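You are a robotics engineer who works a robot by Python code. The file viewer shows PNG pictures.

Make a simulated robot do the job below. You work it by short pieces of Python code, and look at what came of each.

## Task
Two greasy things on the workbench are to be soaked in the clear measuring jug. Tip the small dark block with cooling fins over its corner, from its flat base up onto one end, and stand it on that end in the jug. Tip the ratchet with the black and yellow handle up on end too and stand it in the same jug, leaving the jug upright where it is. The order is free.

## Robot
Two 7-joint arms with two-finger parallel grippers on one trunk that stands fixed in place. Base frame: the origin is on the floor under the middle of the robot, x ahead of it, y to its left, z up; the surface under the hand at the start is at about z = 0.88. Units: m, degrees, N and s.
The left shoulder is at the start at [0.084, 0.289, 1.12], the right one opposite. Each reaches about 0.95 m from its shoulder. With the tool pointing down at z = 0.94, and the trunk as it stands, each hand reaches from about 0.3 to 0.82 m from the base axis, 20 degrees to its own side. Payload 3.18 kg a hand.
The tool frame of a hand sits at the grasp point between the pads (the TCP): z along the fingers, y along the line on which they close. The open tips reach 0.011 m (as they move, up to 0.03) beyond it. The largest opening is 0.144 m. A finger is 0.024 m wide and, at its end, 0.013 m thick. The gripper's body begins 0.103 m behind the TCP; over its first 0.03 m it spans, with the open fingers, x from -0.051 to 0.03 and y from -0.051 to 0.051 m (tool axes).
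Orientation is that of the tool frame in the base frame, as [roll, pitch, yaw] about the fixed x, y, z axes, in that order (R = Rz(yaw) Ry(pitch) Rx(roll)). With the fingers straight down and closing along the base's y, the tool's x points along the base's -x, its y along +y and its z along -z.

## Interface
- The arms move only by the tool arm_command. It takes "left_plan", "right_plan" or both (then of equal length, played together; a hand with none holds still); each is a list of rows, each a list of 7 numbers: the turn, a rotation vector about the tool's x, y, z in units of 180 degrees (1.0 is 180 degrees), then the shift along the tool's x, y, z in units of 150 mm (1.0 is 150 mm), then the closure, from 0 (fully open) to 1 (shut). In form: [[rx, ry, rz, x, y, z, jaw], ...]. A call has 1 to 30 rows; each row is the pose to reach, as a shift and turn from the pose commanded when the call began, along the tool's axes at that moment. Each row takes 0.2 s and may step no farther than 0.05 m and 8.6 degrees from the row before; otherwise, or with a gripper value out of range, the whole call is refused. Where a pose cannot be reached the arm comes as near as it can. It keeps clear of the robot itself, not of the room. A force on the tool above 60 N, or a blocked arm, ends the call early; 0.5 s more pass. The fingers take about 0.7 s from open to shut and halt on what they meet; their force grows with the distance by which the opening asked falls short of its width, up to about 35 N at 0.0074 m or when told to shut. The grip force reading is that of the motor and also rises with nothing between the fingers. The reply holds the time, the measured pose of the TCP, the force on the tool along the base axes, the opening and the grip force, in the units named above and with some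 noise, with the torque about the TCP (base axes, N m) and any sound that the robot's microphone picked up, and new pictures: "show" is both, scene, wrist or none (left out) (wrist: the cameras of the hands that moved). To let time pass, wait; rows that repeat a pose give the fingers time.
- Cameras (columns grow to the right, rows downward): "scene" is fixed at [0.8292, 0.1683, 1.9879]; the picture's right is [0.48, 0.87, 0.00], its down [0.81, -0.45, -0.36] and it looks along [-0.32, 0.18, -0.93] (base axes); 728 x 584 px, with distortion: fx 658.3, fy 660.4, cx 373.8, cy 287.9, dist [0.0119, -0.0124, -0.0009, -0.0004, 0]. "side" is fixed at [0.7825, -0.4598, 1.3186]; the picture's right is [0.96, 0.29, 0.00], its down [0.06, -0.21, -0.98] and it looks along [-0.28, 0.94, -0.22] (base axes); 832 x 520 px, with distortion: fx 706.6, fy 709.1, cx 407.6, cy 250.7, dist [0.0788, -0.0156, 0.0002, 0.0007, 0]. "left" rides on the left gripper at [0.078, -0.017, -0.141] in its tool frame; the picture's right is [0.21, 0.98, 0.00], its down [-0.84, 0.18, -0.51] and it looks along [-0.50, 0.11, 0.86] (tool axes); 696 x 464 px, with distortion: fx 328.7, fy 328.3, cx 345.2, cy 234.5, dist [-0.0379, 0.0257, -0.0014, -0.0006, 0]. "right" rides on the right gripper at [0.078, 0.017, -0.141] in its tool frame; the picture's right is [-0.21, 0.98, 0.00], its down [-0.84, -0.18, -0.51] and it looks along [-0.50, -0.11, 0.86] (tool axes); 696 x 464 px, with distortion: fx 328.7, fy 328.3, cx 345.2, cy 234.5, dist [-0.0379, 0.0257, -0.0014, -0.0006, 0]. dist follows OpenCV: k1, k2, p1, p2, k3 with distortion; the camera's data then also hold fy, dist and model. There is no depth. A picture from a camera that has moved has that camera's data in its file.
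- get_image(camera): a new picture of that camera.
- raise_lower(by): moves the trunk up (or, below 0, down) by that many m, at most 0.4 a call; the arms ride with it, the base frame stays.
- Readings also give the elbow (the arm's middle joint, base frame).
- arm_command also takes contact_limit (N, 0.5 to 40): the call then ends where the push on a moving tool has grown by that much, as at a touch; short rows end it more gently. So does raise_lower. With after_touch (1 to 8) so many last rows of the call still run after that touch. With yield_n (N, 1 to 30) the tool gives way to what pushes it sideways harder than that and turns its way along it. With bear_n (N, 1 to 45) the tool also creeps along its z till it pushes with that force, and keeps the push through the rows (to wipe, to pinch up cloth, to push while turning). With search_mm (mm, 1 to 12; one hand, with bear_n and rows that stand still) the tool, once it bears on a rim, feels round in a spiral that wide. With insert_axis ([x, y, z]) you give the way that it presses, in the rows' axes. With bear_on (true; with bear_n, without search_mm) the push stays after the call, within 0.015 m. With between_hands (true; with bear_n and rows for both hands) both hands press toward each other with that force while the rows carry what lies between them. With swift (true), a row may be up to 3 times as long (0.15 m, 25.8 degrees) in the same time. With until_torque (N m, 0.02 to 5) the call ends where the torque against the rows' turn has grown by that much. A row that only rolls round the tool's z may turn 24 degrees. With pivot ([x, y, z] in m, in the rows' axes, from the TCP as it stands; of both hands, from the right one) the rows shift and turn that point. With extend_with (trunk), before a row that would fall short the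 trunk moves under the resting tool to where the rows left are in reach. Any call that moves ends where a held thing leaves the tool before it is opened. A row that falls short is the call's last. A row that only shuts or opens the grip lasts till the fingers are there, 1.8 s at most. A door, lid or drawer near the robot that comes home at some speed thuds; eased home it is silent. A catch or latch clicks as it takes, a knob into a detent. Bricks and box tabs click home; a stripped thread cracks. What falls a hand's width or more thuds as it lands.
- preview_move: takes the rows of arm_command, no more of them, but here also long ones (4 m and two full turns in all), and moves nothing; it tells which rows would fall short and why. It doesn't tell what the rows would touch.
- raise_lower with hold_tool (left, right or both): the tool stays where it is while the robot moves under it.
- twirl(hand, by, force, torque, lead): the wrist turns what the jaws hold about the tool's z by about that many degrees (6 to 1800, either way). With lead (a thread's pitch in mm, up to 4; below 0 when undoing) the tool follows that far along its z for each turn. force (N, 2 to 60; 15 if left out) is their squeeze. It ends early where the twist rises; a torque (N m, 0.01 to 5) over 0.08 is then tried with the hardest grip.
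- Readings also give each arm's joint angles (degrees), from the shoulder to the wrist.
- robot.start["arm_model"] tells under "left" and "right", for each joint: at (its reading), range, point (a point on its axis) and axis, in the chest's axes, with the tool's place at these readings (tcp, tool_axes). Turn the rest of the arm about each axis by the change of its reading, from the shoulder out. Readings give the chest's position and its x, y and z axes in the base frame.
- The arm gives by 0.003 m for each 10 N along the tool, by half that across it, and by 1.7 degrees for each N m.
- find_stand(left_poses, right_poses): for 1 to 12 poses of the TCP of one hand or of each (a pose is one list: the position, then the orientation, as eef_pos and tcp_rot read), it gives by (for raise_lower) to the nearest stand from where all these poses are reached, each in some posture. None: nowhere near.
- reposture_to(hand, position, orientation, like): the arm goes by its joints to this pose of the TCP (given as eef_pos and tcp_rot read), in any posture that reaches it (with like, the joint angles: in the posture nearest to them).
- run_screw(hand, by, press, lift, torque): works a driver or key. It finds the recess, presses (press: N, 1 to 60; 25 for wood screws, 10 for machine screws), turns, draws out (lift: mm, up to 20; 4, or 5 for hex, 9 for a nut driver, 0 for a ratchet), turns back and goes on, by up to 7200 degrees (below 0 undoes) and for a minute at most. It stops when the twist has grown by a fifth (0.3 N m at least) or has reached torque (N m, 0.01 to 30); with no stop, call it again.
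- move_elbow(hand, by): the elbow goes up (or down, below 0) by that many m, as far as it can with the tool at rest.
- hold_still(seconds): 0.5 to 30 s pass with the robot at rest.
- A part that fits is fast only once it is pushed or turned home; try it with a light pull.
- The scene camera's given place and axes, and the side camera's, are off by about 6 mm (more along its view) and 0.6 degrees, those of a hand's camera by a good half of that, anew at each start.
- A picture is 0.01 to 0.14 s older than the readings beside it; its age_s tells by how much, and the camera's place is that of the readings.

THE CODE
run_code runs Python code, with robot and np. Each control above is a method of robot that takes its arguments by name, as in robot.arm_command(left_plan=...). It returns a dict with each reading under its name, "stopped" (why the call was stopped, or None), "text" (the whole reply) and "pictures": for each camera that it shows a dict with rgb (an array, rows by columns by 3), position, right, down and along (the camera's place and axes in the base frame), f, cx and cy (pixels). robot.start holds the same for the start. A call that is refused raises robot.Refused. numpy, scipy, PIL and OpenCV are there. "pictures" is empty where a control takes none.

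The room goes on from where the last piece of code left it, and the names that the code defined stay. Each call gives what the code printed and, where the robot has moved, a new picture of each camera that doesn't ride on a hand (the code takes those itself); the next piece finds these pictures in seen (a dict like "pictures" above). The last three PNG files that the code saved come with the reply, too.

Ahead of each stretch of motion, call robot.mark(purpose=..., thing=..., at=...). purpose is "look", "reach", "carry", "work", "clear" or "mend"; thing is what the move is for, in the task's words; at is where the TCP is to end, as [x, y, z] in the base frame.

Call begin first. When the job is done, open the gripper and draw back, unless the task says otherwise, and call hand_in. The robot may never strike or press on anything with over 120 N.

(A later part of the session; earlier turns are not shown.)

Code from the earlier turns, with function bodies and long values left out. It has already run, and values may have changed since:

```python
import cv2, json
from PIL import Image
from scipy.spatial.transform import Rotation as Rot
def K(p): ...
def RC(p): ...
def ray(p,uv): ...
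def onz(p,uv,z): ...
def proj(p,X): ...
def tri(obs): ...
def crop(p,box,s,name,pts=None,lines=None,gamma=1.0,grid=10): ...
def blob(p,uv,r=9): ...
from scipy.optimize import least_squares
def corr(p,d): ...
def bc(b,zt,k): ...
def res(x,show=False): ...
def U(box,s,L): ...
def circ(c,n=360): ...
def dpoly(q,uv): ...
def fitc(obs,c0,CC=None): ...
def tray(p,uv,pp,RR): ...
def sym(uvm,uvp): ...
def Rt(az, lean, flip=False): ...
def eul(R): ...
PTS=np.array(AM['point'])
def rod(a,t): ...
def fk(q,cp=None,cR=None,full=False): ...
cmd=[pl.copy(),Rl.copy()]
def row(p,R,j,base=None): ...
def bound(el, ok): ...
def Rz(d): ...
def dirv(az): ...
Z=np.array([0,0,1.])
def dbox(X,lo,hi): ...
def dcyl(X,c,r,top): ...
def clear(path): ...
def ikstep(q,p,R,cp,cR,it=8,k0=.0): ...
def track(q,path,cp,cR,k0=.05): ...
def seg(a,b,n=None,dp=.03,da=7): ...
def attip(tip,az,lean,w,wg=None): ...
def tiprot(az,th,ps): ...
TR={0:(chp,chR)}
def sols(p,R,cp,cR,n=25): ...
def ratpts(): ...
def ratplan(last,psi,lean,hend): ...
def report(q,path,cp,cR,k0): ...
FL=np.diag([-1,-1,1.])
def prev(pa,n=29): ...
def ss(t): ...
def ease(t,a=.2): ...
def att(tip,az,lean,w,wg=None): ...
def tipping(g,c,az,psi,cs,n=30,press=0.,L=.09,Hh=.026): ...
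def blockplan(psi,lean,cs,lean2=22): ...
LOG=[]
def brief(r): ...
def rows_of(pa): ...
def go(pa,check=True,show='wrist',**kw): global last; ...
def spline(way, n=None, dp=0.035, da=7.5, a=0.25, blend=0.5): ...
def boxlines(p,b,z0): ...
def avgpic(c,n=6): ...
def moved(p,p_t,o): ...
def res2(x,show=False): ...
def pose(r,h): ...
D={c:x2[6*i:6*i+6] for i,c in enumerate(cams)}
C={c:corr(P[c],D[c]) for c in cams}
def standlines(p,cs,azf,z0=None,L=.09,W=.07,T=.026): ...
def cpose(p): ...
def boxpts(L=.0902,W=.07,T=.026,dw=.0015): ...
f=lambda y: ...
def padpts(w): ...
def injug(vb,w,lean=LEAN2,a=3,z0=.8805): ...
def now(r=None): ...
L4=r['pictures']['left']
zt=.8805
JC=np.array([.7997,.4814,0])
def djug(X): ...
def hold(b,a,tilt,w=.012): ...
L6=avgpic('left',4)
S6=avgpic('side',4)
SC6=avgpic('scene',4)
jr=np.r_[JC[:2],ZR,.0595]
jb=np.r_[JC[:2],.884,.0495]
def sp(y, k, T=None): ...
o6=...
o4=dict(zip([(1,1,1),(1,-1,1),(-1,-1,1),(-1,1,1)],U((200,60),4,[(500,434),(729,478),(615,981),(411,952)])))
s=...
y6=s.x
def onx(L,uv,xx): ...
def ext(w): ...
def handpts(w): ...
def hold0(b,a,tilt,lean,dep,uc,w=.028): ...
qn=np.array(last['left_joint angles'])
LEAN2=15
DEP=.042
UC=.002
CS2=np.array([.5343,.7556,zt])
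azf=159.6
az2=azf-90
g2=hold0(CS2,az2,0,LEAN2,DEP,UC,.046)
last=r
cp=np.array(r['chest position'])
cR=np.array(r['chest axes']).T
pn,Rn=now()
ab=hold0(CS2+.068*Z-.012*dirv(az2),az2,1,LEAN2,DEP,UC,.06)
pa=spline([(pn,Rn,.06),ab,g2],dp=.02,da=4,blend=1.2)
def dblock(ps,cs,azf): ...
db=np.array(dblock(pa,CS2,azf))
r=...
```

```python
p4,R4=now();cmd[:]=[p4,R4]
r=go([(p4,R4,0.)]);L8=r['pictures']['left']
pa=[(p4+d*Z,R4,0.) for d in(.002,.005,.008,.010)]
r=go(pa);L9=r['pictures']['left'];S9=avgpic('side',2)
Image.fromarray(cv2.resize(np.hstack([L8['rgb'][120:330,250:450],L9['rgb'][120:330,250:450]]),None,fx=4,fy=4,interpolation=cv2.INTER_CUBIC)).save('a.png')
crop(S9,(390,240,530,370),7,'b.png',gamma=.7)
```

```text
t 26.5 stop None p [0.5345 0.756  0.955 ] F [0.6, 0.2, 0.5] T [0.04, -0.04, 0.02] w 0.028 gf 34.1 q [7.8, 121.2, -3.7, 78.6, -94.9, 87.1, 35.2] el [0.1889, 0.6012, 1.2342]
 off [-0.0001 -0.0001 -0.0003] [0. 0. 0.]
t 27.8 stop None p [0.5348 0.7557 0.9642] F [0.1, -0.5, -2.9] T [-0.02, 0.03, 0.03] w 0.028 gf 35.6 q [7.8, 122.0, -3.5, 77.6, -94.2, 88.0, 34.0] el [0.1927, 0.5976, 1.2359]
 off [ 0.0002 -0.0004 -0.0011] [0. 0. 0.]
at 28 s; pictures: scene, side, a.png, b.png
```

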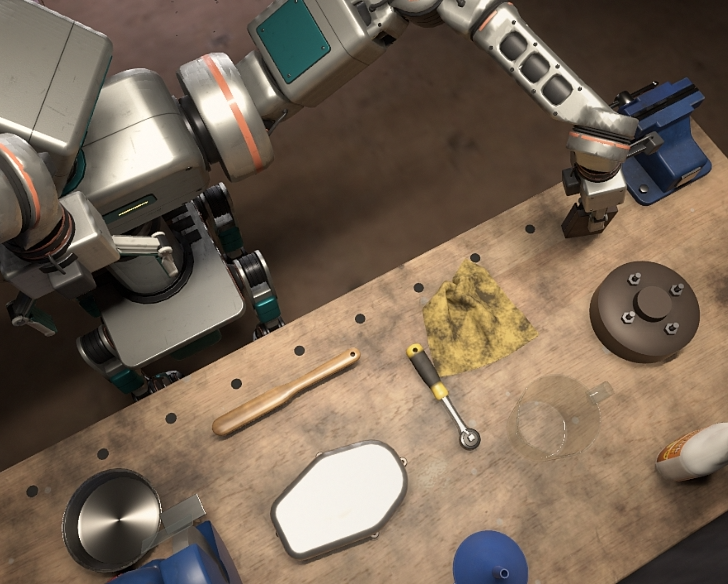

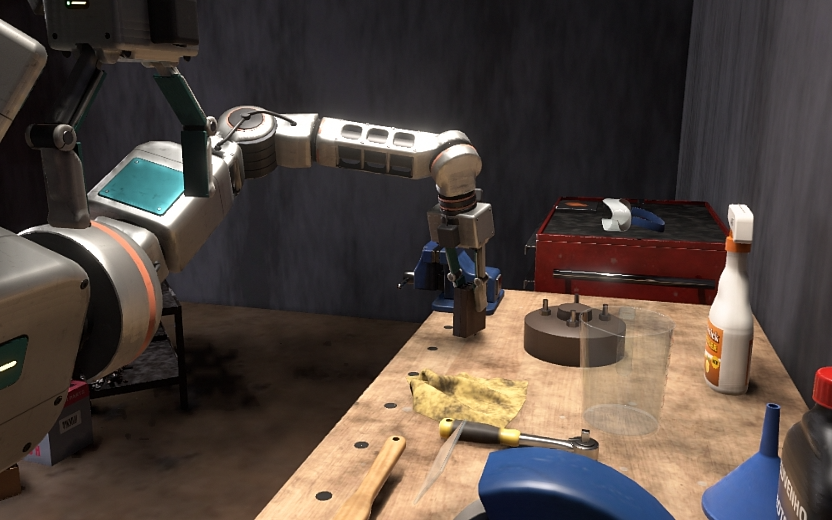

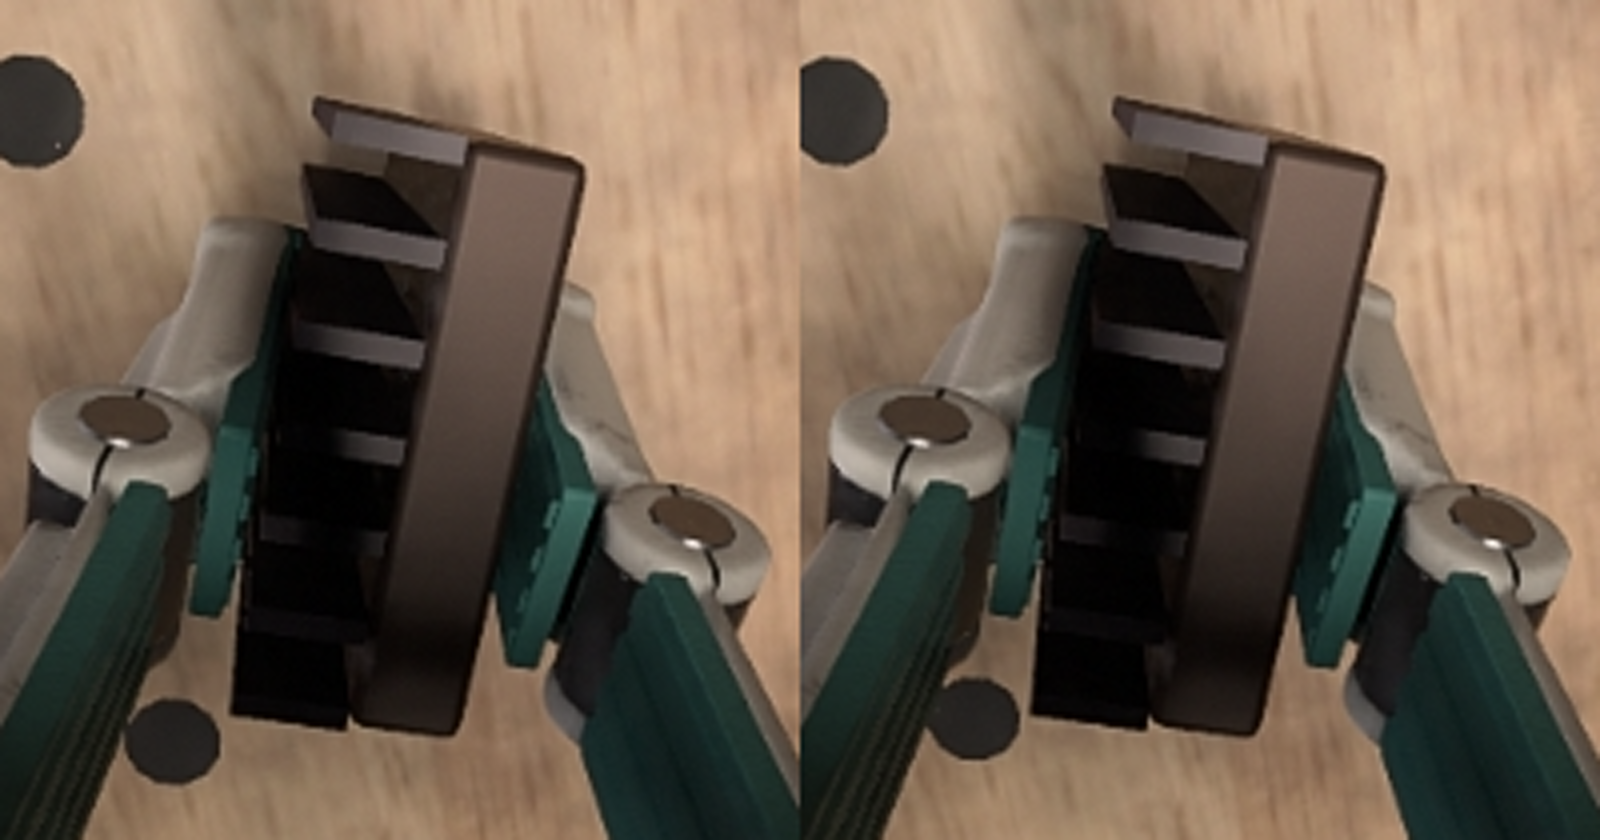

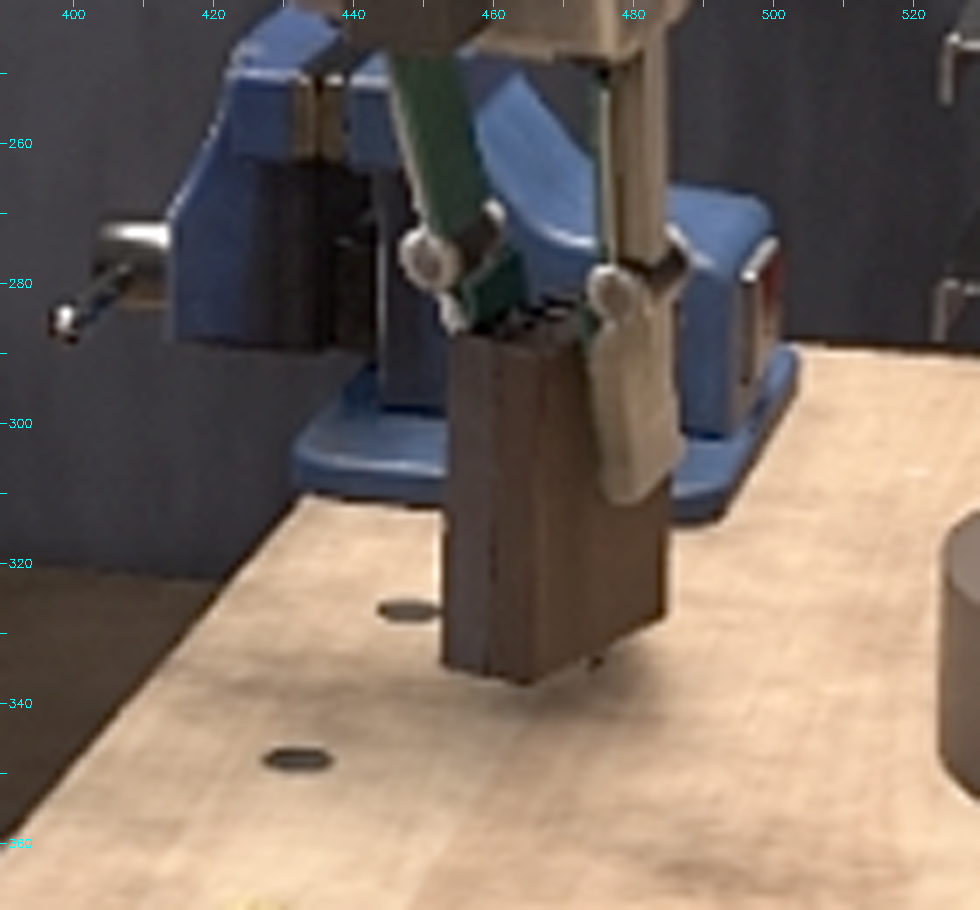

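```python
o8=dict(zip([(1,1,1),(1,-1,1),(-1,-1,1),(-1,1,1),(1,1,0)],U((250,120),4,[(335,114),(588,163),(460,740),(231,714),(314,96)])))
s=least_squares(lambda y:np.concatenate([proj(corr(L8,D['left']),sp([y[0],y[1],y[2],.028],k)+y[3]*Z)[0]-uv for k,uv in o8.items()]),[.53,.75,160,0],x_scale=[.01,.01,10,.01]);print(s.x.round(4),s.fun.round(1))
pc8,Rc8=cpose(L8)
rel=np.array([s.x[0],s.x[1],zt+s.x[3]])-pc8;print('rel u,v,z',rel@dirv(az2),rel@dirv(azf),rel[2],'nominal',(CS2-p4)@dirv(az2),(CS2-p4)[2])
CS3=p4+(rel@dirv(az2))*dirv(az2);CS3[2]=zt
def hold(b,a,tilt,w=0.):
    T=Rz(a)@Rot.from_euler('y',-tilt,degrees=True).as_matrix()@Rz(-az2)
    return (np.array(b,float)+T@(p4-CS3),T@R4,w)
BX=np.array([CS3+a*dirv(az2)+b*dirv(azf)+z*Z for a in np.linspace(-.035,.035,5) for b in(-.014,.014) for z in np.linspace(0,.09,10)]);BXt=(BX-p4)@R4
way=[(cmd[0],cmd[1],0.),hold(CS3+[0,-.02,.07],az2-5,1),hold([.61,.61,1.04],35,4),hold([.71,.53,1.056],14,7),hold(JC+.005*dirv(93)-.001*dirv(3)+1.048*Z,3,8.5)]
pa=spline(way,n=28,dp=.03,da=6,blend=1.5);print(len(pa))
print(np.round([djug(BXt@R.T+p) for p,R,w in pa],3),min(dcyl(BXt@R.T+p,[.722,.748],.09,.97) for p,R,w in pa))
t=prev(pa+seg(pa[-1],hold(JC+.007*dirv(93)+.003*dirv(3)+.878*Z,3,0)));print(t)
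if 'every' in t:
    robot.mark(purpose='carry',thing='small dark block with cooling fins',at=list(map(float,hold(JC+.007*dirv(93)+.884*Z,3,0)[0])))
    r=go(pa)
    L10=avgpic('left',4);S10=avgpic('side',4);SC10=avgpic('scene',4)
    crop(L10,(220,100,480,360),5,'a.png',grid=10)
    crop(L10,(220,100,480,360),4,'c.png',lines=[proj(corr(L10,D['left']),circ(c,60)) for c in(jr,jb)],grid=20)
    crop(S10,(540,170,720,450),4,'b.png',gamma=.8,grid=20)
```

```text
[  0.5352   0.7564 160.6721   0.0003] [-1.3 -0.8  0.1  0.7  0.6 -0.1 -0.3 -0.2  1.6  0.6]
rel u,v,z 0.0005940340628144202 -0.00046724802857932713 -0.07549006813255155 nominal -0.00037887123855343 -0.07550432248518568
28
[0.286 0.285 0.285 0.284 0.282 0.276 0.265 0.251 0.236 0.219 0.201 0.182 0.163 0.144 0.127 0.106 0.084 0.064 0.045 0.032 0.028 0.026 0.023 0.019 0.018 0.021
 0.023 0.024] 0.04506168862044465
every row is in reach
t 33.9 stop None p [0.7876 0.4855 1.1204] F [0.7, 0.0, -2.3] T [0.0, 0.05, 0.02] w 0.028 gf 34.5 q [-25.8, 146.7, 43.1, 46.8, -82.0, 94.1, -23.1] el [0.362, 0.4716, 1.2597]
 off [ 0.0009 -0.0004 -0.0015] [-0.28  0.09 -0.22]
at 34 s; pictures: scene, side, a.png, c.png, b.png
```

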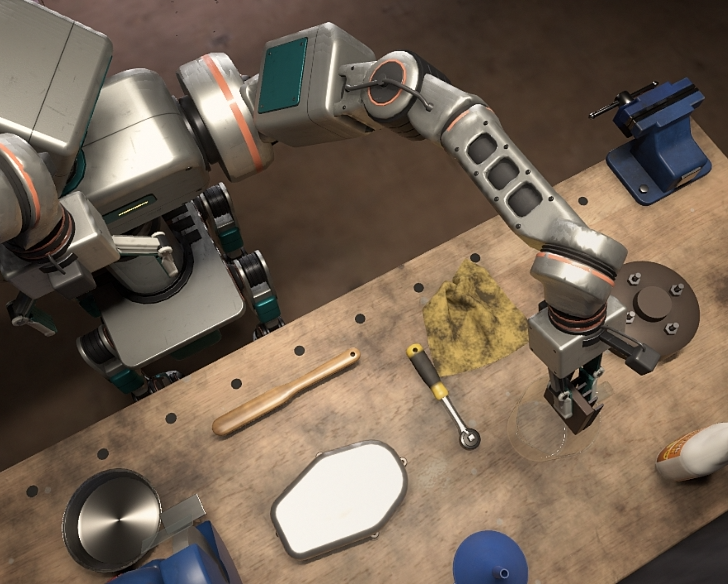

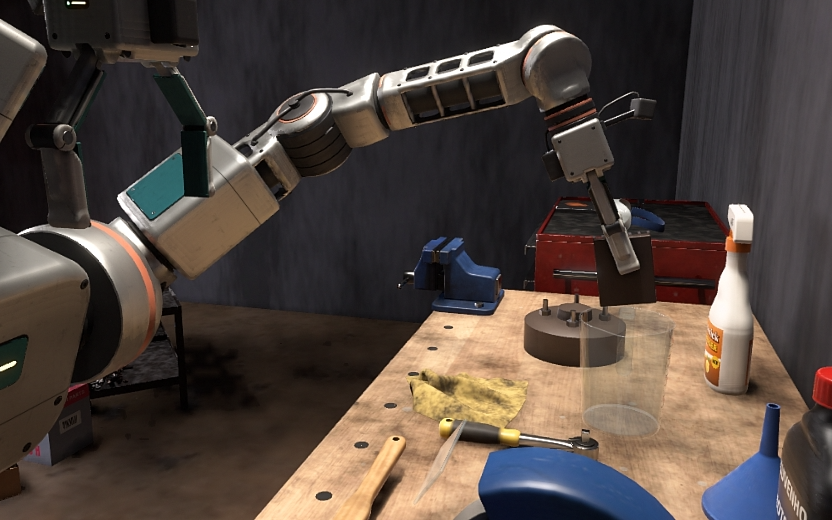

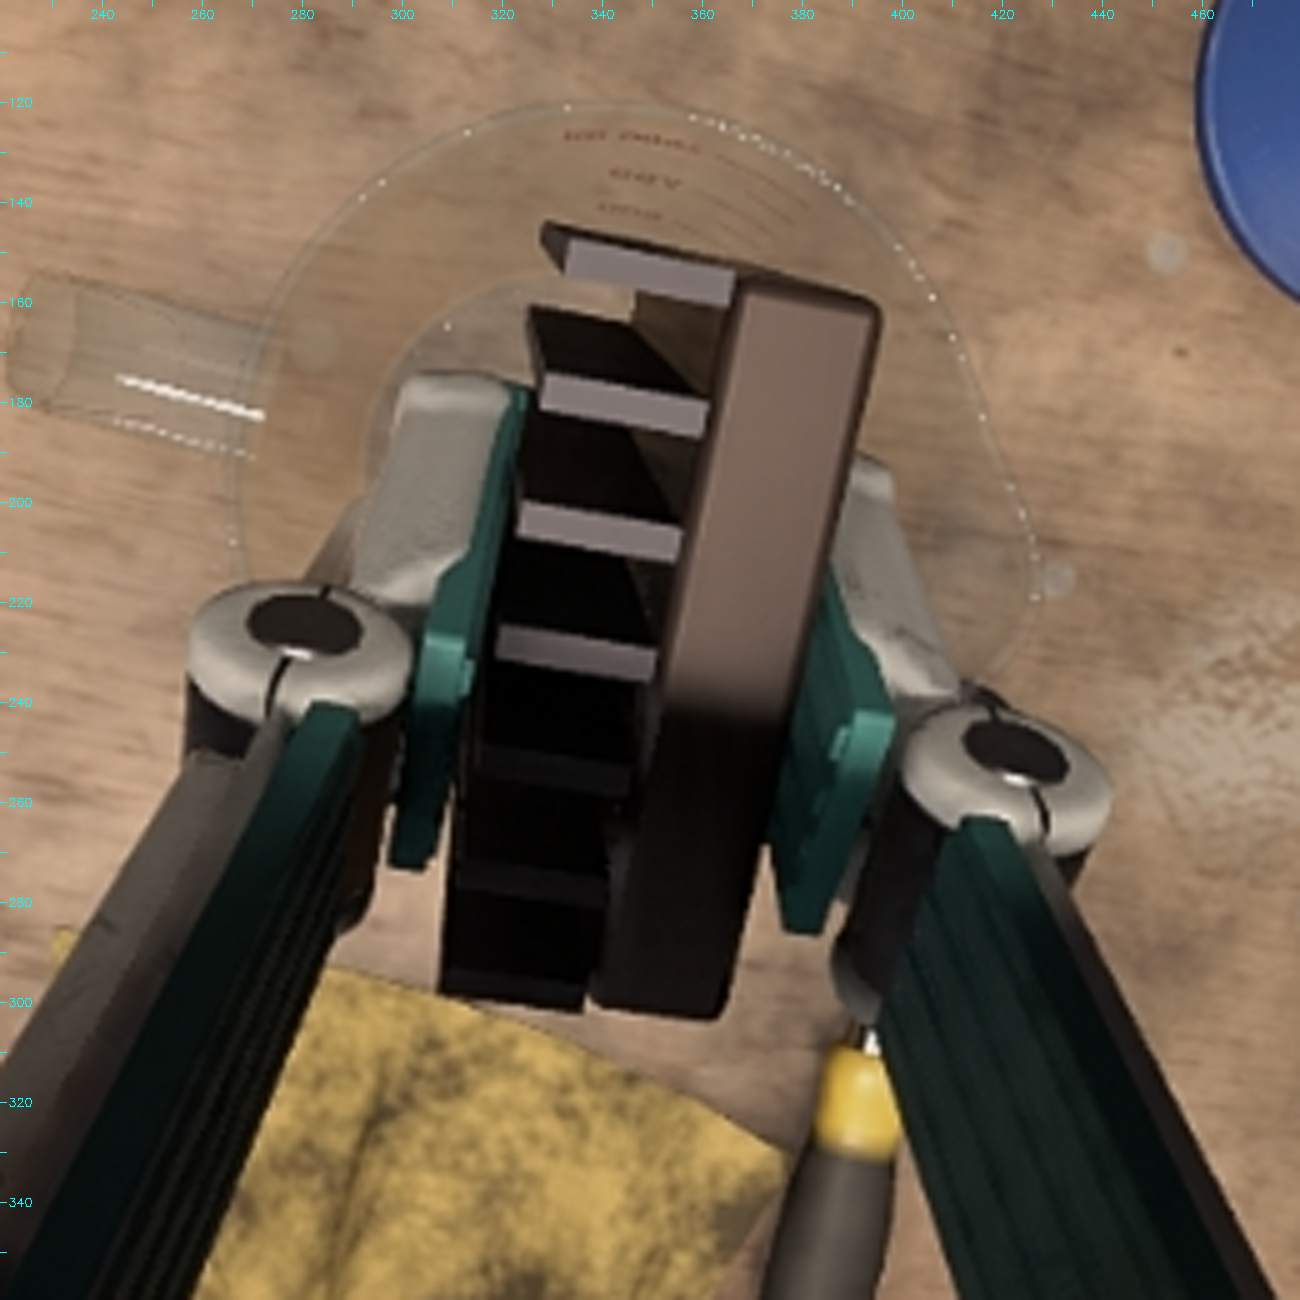

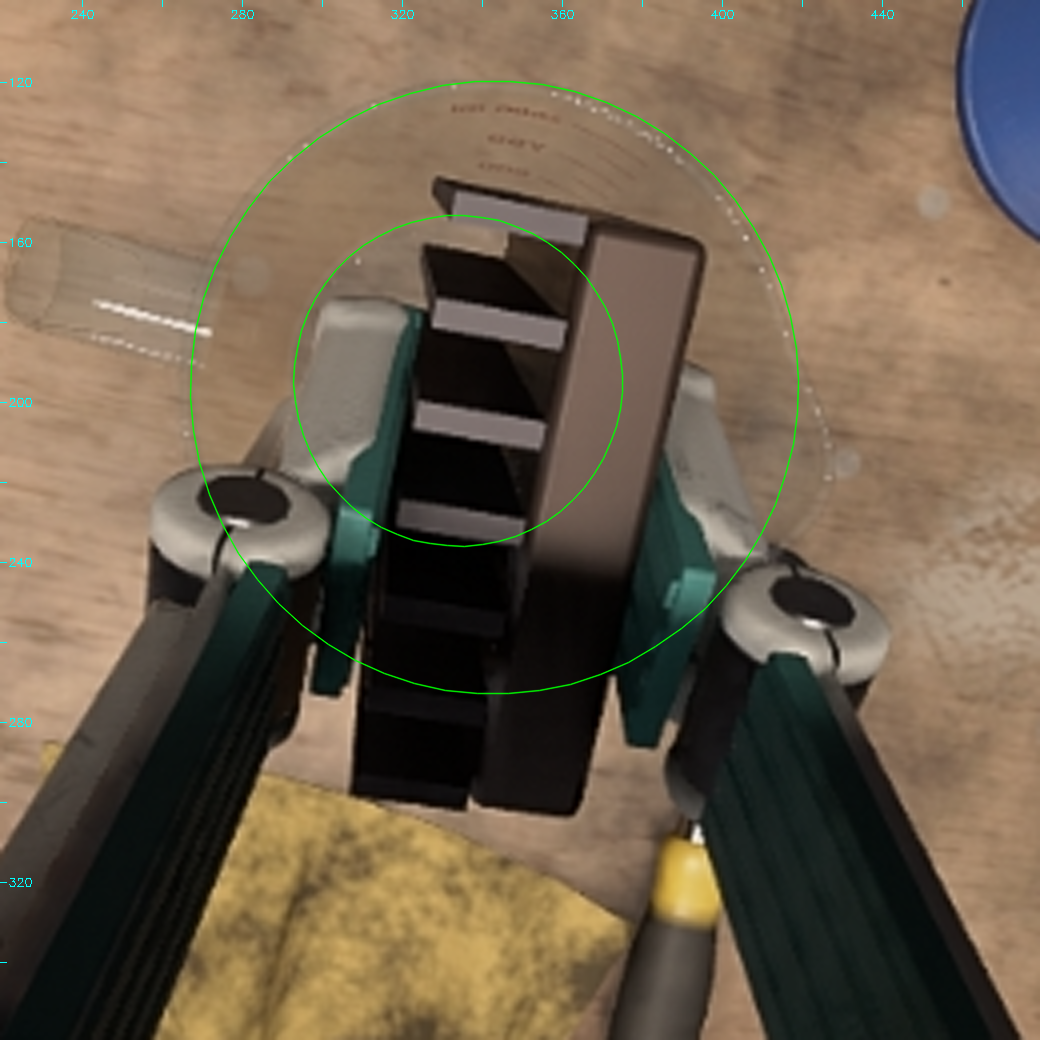

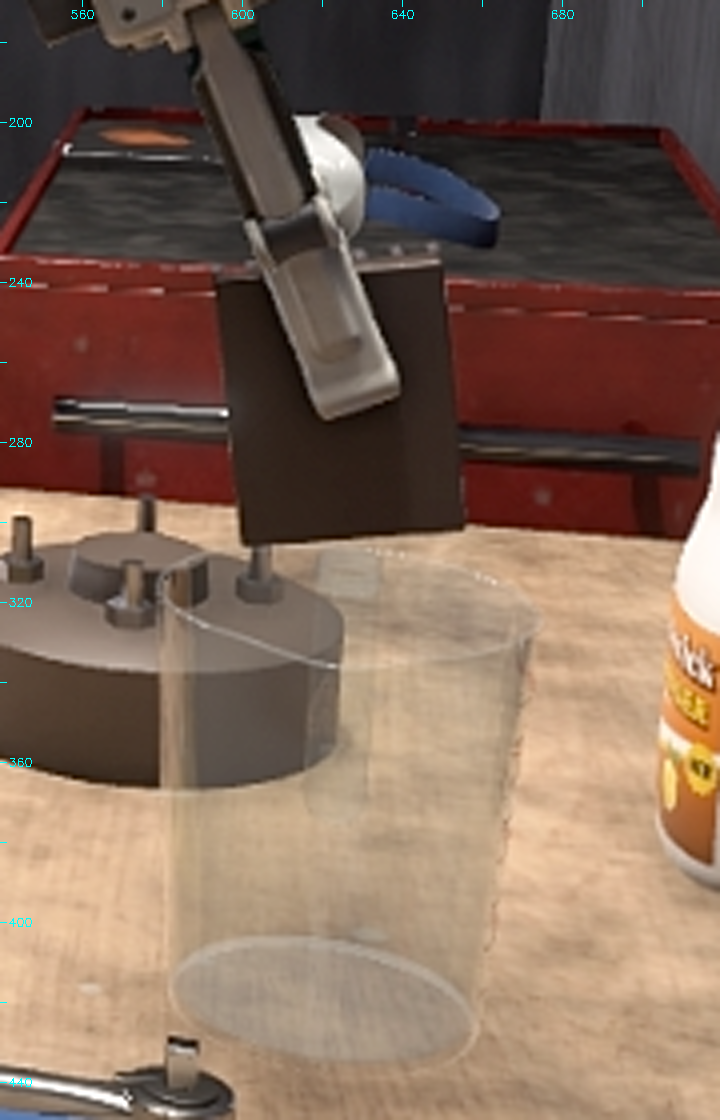

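```python
JC=np.array([.7997,.4827,0]);jr[:2]=JC[:2];jb[:2]=JC[:2]
print(cpose(L10)[0]-cmd[0])
BF=JC+.0072*dirv(93)+.0015*dirv(3)
way=[(cmd[0],cmd[1],0.),hold(JC+.006*dirv(93)+.002*dirv(3)+.965*Z,3,3.3),hold(BF+.896*Z,3,0)]
pa=spline(way,n=14,dp=.02,blend=2)
print(np.round([djug(BXt@R.T+p) for p,R,w in pa],4),np.array([clear([(p,R,.028)])['jug'] for p,R,w in pa]))
r=go(pa)
L11=avgpic('left',4);S11=avgpic('side',4);print(cpose(L11)[0]-cmd[0])
crop(L11,(120,20,600,400),3,'a.png',grid=20,lines=[proj(corr(L11,D['left']),circ(c,60))[i:i+2] for c in(jr,jb) for i in range(0,58,3)])
crop(S11,(550,260,710,450),5,'b.png',gamma=.8,grid=20)
```

```text
[ 0.00124922  0.00057627 -0.00083484]
[0.0233 0.02   0.0178 0.0167 0.0156 0.0141 0.0128 0.0113 0.0098 0.0086 0.0076 0.0068 0.0063 0.0062] [0.0689 0.0632 0.0539 0.0421 0.0315 0.0248 0.0211 0.0188 0.0175 0.0108 0.0072 0.0068 0.0065 0.0064]
t 37.2 stop None p [0.8011 0.4904 0.9708] F [-0.6, -0.9, -2.0] T [-0.04, -0.02, 0.0] w 0.028 gf 34.5 q [-39.1, 145.5, 44.0, 47.9, -81.0, 88.2, -20.2] el [0.3973, 0.4761, 1.2002]
 off [ 0.0009  0.0003 -0.    ] [-0.01  0.2  -0.  ]
[ 0.00012934  0.00011397 -0.00178097]
at 37 s; pictures: scene, side, a.png, b.png
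```

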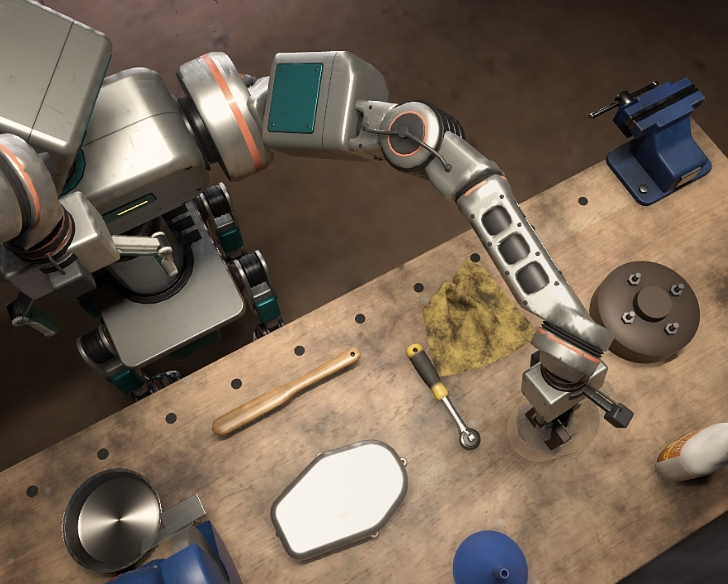

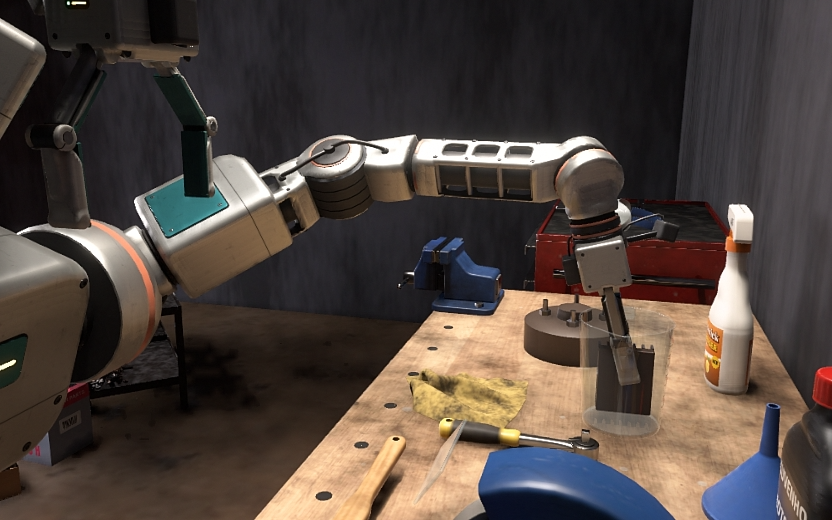

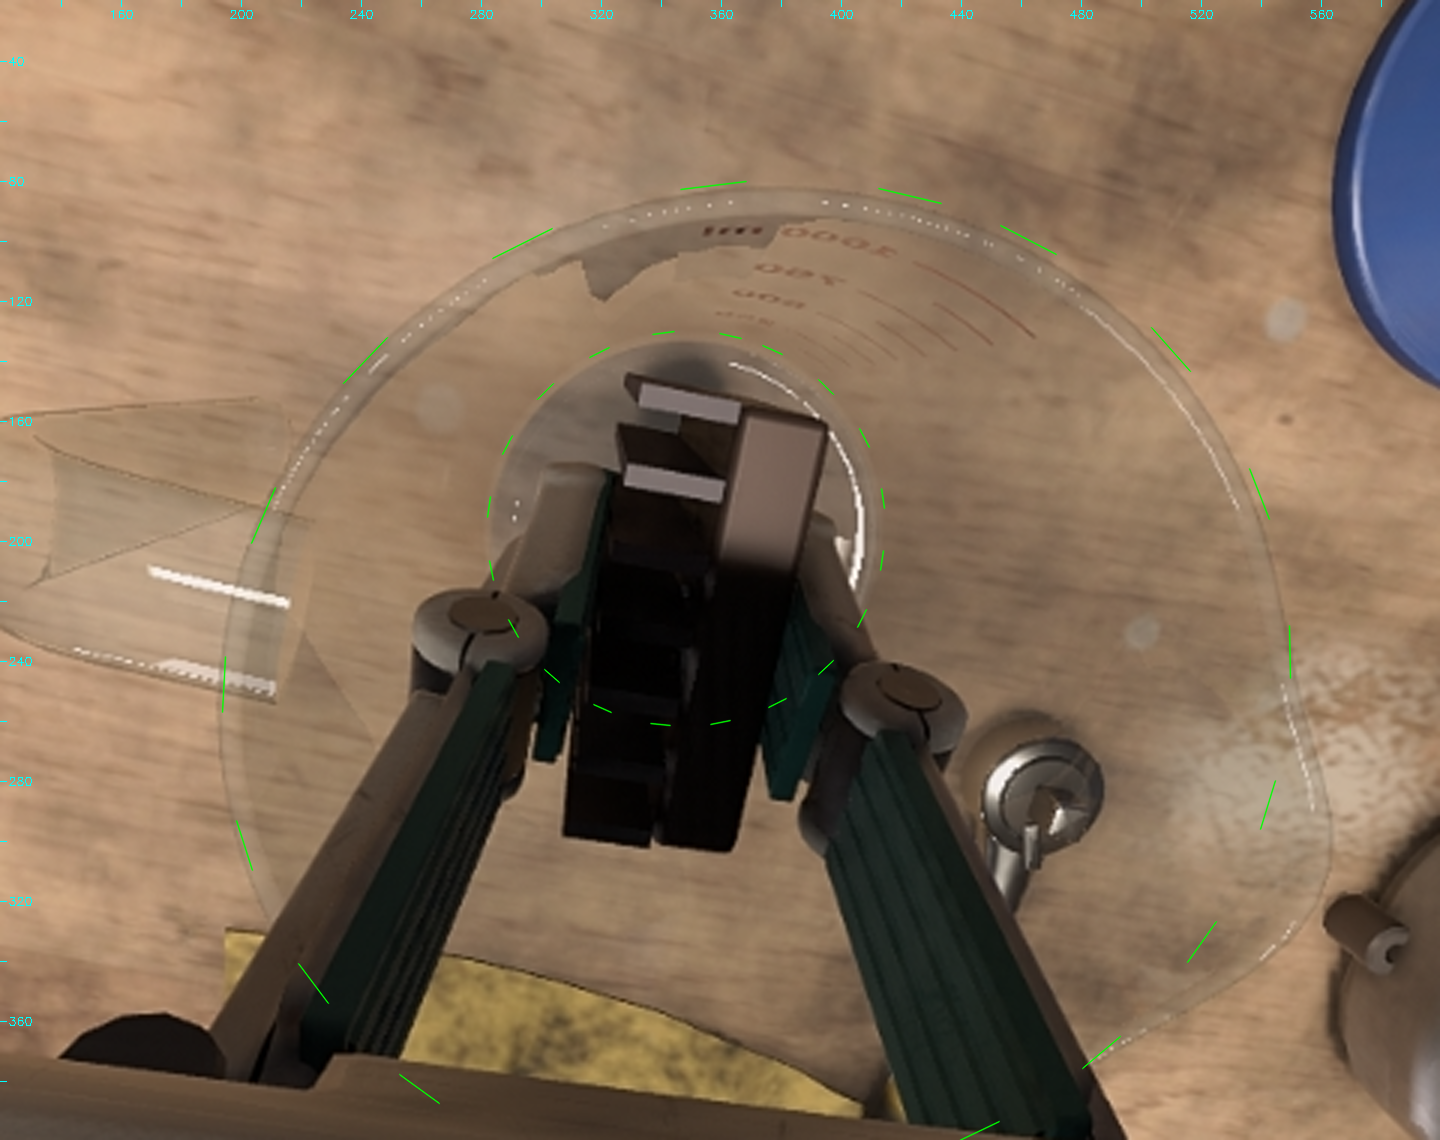

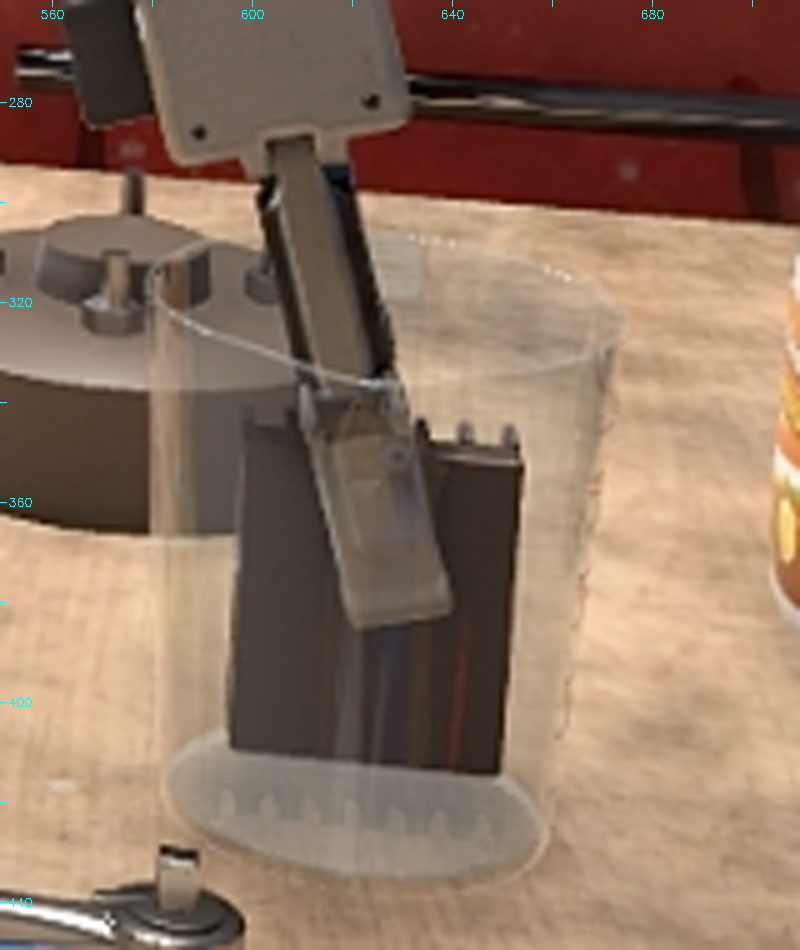

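```python
BF2=JC+.0087*dirv(93)+.0007*dirv(3)
ds=[3,6,8,9.3,10.5,11.5,12.5,13.5,14.5,15.5]
pa=[hold(BF+(BF2-BF)*min(1,d/8)+(.896-d/1e3)*Z,3,0) for d in ds]
r=go(pa,contact_limit=3.)
L12=avgpic('left',4);S12=avgpic('side',4);print(cpose(L12)[0],now()[0]-hold(BF2+zt*Z,3,0)[0])
crop(L12,(120,20,600,400),3,'a.png',grid=20,lines=[proj(corr(L12,D['left']),circ(c,60))[i:i+2] for c in(jr,jb) for i in range(0,58,3)])
crop(S12,(550,260,710,450),5,'b.png',gamma=.8,grid=20)
```

```text
t 39.6 stop stopped in row 9 (left hand): the force on the tool changed by as much as was asked; the commanded pose now lies on the row's line, as far along as the tool got p [0.7996 0.4915 0.9587] F [0.3, -0.2, -1.1] T [0.0, -0.02, 0.0] w 0.028 gf 34.7 q [-39.5, 144.8, 43.9, 49.4, -80.8, 86.5, -18.9] el [0.3946, 0.4834, 1.1972]
 off [ 0.0002 -0.0001  0.0034] [-0.01  0.2  -0.  ]
[0.80072038 0.49107407 0.95920536] [ 0.00080969 -0.00020659  0.00329836]
at 40 s; pictures: scene, side, a.png, b.png
```

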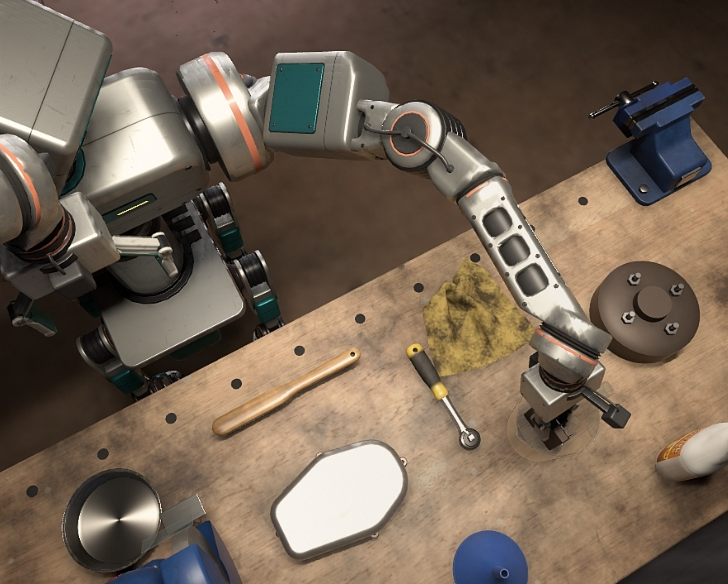

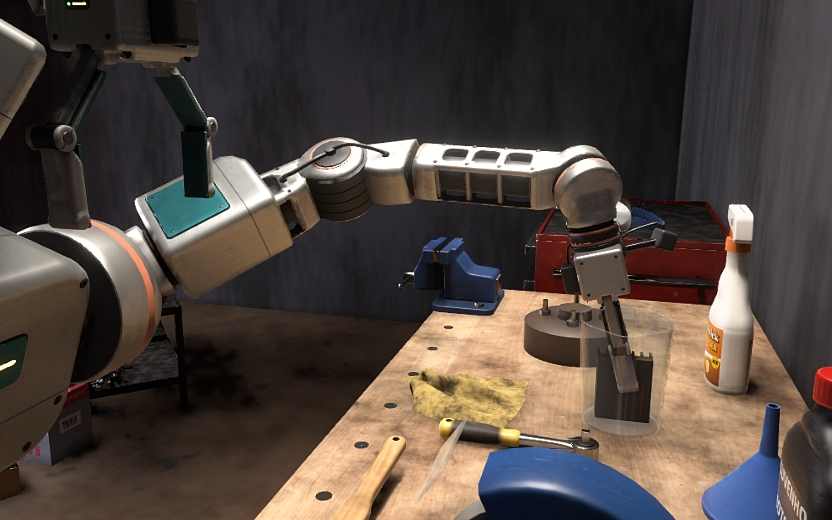

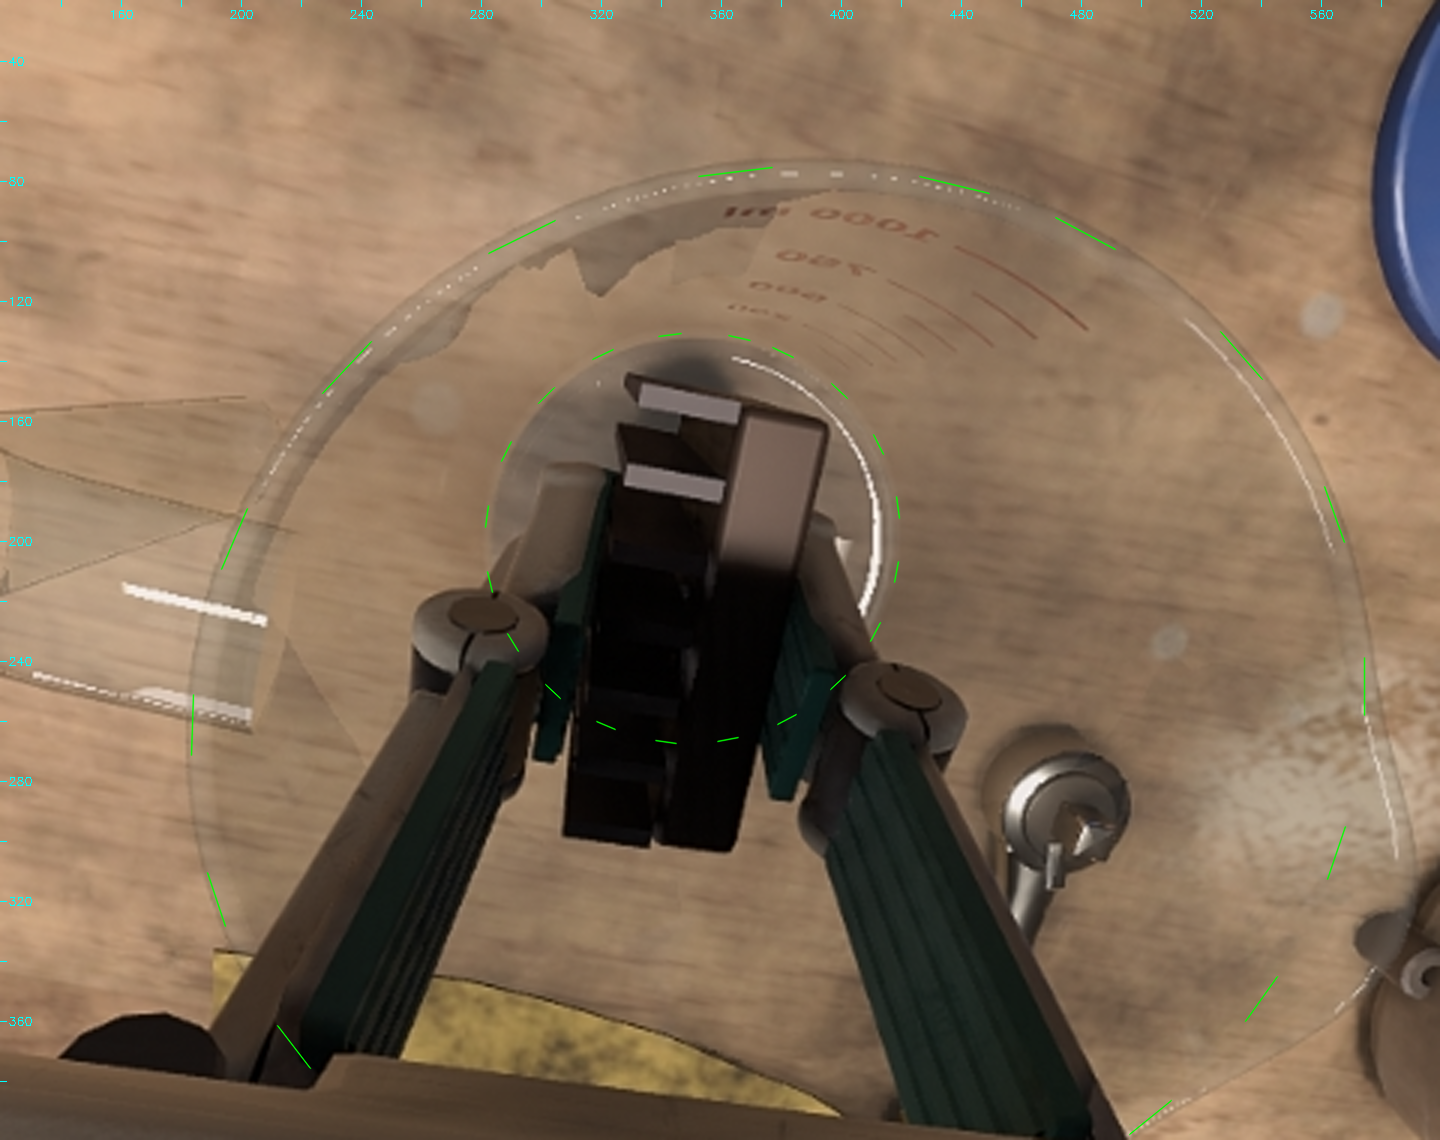

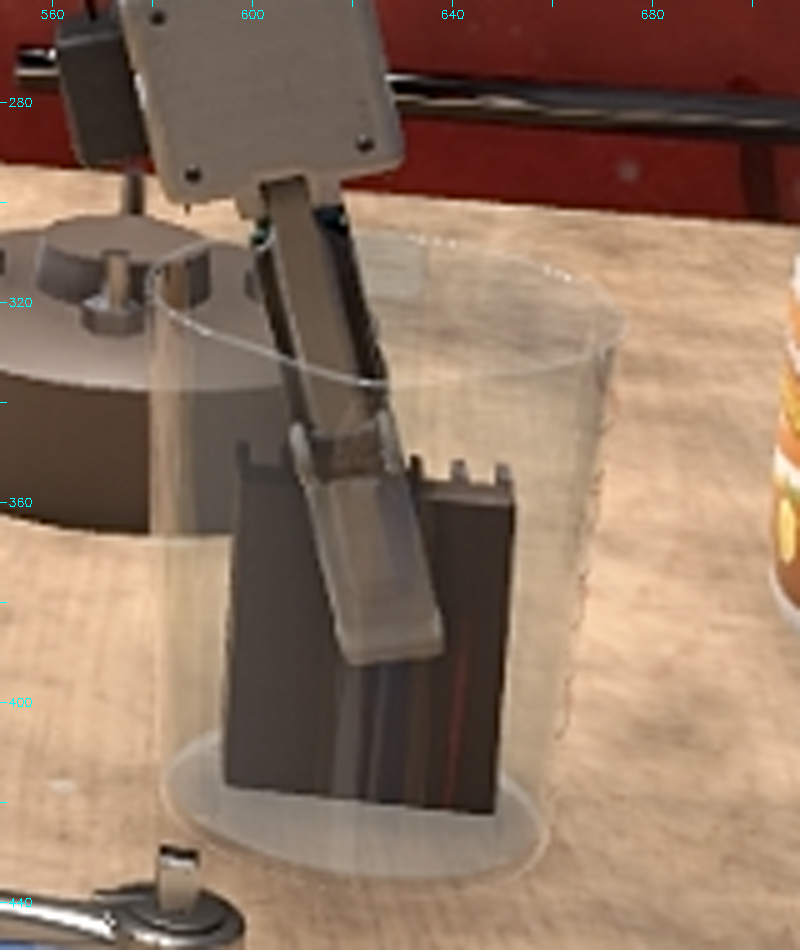

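```python
pn,Rn=now();cmd[:]=[pn,Rn]
BLK=dict(c=BF2+.0008*dirv(3)+.8838*Z,azf=93)
print([ (n,onz(C['scene'],U((390,330),7,[uv])[0],z).round(4)) for n,uv,z in [('butt',(150,103),.893),('hl',(215,318),.893),('hr',(310,262),.893),('headc',(560,765),.897),('headtip',(595,832),.885),('buttl',(118,172),.893),('buttr',(222,110),.893)]])
RAT=dict(head=np.array([.758,.3755,zt]),az=1.3)
tip0=pn+ext(.028)*Rn[:,2]
def out_pose(dz,du,dv,lean,w):
    T=Rot.from_rotvec(-np.radians(lean-15)*dirv(93)).as_matrix();R=T@Rn
    return (tip0+dz*Z+du*dirv(3)+dv*dirv(93)-ext(.028)*R[:,2],R,w)
o1=out_pose(.05,-.01,-.0007,17.5,.034);o2=out_pose(.125,-.022,-.004,23,.034)
def rattip(g,psi,hend,n=25,press=0.):
    X=ratpts();hc=RAT['head']+.009*Z;rv=Rot.from_matrix(tiprot(RAT['az'],90,psi)).as_rotvec();out=[];dj=9
    for k in range(1,n+1):
        t=ease(k/n,.15);T=Rot.from_rotvec(rv*t).as_matrix();Y=(X-hc)@T.T;h=hc+(np.array([*hend,0])-hc)*t;h[2]=zt-Y[:,2].min()-press*min(1,4*t)
        out.append((h+T@(g[0]-hc),T@g[1],g[2]));dj=min(dj,djug(Y+h))
    return out,dj
def ratall(flip,psi,lean,hend):
    g=att([.613,.372,zt+.013],RAT['az'],lean,.03)
    if not flip:g=(g[0],g[1]@FL,g[2])
    pre=(g[0]+.07*Z,g[1],.05)
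    mid=att([.70,.43,1.07],2,30,.05)
    if not flip: mid=(mid[0],mid[1]@Rz(85),.05)
    path=seg((pn,Rn,.034),o1)+seg(o1,o2)+seg(o2,mid)+seg(mid,pre)+seg(pre,g)
    tp,dj=rattip(g,psi,hend);path+=tp;hc=RAT['head']+.009*Z
    T=tiprot(RAT['az'],90,np.sign(psi)*180+1.7);f=lambda h:(np.array(h)+T@(g[0]-hc),T@g[1],.03)
    a=f([hend[0]+.01,hend[1]+.01,1.06]);b=f([.801,.456,1.06]);c=f([.801,.456,.9])
    return path+seg(path[-1],a)+seg(a,b)+seg(b,c),dj
qn=np.array(last['left_joint angles'])
for flip,psi,lean,hend in[(True,-150,35,(.71,.36)),(True,-150,42,(.71,.36)),(True,150,40,(.758,.3755)),(False,150,35,(.758,.3755)),(False,150,42,(.758,.3755)),(False,130,42,(.758,.3755))]:
    pa,dj=ratall(flip,psi,lean,hend);print(flip,psi,lean,round(dj,3),clear(pa)['jug'],prev(pa,30))
    Q,E,EL,mg,ec=report(qn,pa,cp,cR,.1);print('   ',E.max().round(3),mg.round(0),Q[:,6].min().round(0),Q[:,6].max().round(0))
```

```text
[('butt', array([0.5741, 0.3722, 0.893 ])), ('hl', array([0.6283, 0.3589, 0.893 ])), ('hr', array([0.6275, 0.3861, 0.893 ])), ('headc', array([0.7591, 0.3747, 0.897 ])), ('headtip', array([0.7753, 0.376 , 0.885 ])), ('buttl', array([0.5854, 0.3566, 0.893 ])), ('buttr', array([0.5843, 0.3868, 0.893 ]))]
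True -150 35 0.046 0.0009 left hand would fall short: row 25, 28, 29, 30 (row 25: joint 2 at its end (1 is at the shoulder); short by 0.038 m and 238.0 degrees; another posture of the arm reaches the last pose; with extend_with the robot looks for a place from which the rows are in reach)
    0.0 [29.  2. 96. 13. 30. 73.  6.] -166.0 46.0
True -150 42 0.046 0.0009 left hand would fall short: row 25, 29, 30 (row 25: joint 2 at its end (1 is at the shoulder); short by 0.038 m and 237.0 degrees; another posture of the arm reaches the last pose; with extend_with the robot looks for a place from which the rows are in reach)
    0.017 [29.  2. 94.  8. 26. 73.  0.] -172.0 52.0
True 150 40 0.041 0.0009 left hand would fall short: row 29, 30 (row 29: joint 1, 7 at its end (1 is at the shoulder); short by 0.038 m and 1.0 degrees; another posture of the arm reaches the last pose; with extend_with the robot looks for a place from which the rows are in reach)
    0.156 [ 0.  3. 23.  9. 16. 63.  0.] -19.0 172.0
False 150 35 0.041 0.0009 left hand would fall short: row 13, 14, 15 (row 13: joint 1, 7 at its end (1 is at the shoulder); short by 0.004 m and 27.0 degrees; another posture of the arm reaches the last pose; with extend_with the robot looks for a place from which the rows are in reach)
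    0.0 [29.  3. 92. 13. 40. 73. 31.] -141.0 37.0
False 150 42 0.041 0.0009 left hand would fall short: row 13, 14, 15 (row 13: joint 1, 7 at its end (1 is at the shoulder); short by 0.004 m and 32.0 degrees; another posture of the arm reaches the last pose; with extend_with the robot looks for a place from which the rows are in reach)
    0.0 [29.  3. 89.  8. 28. 73. 39.] -133.0 25.0
False 130 42 0.04 0.0009 left hand would fall short: row 13, 14, 15 (row 13: joint 1, 7 at its end (1 is at the shoulder); short by 0.003 m and 32.0 degrees; another posture of the arm reaches the last pose; with extend_with the robot looks for a place from which the rows are in reach)
    0.0 [29.  3. 90.  8. 28. 73. 39.] -133.0 26.0
at 40 s; pictures: scene, side
```

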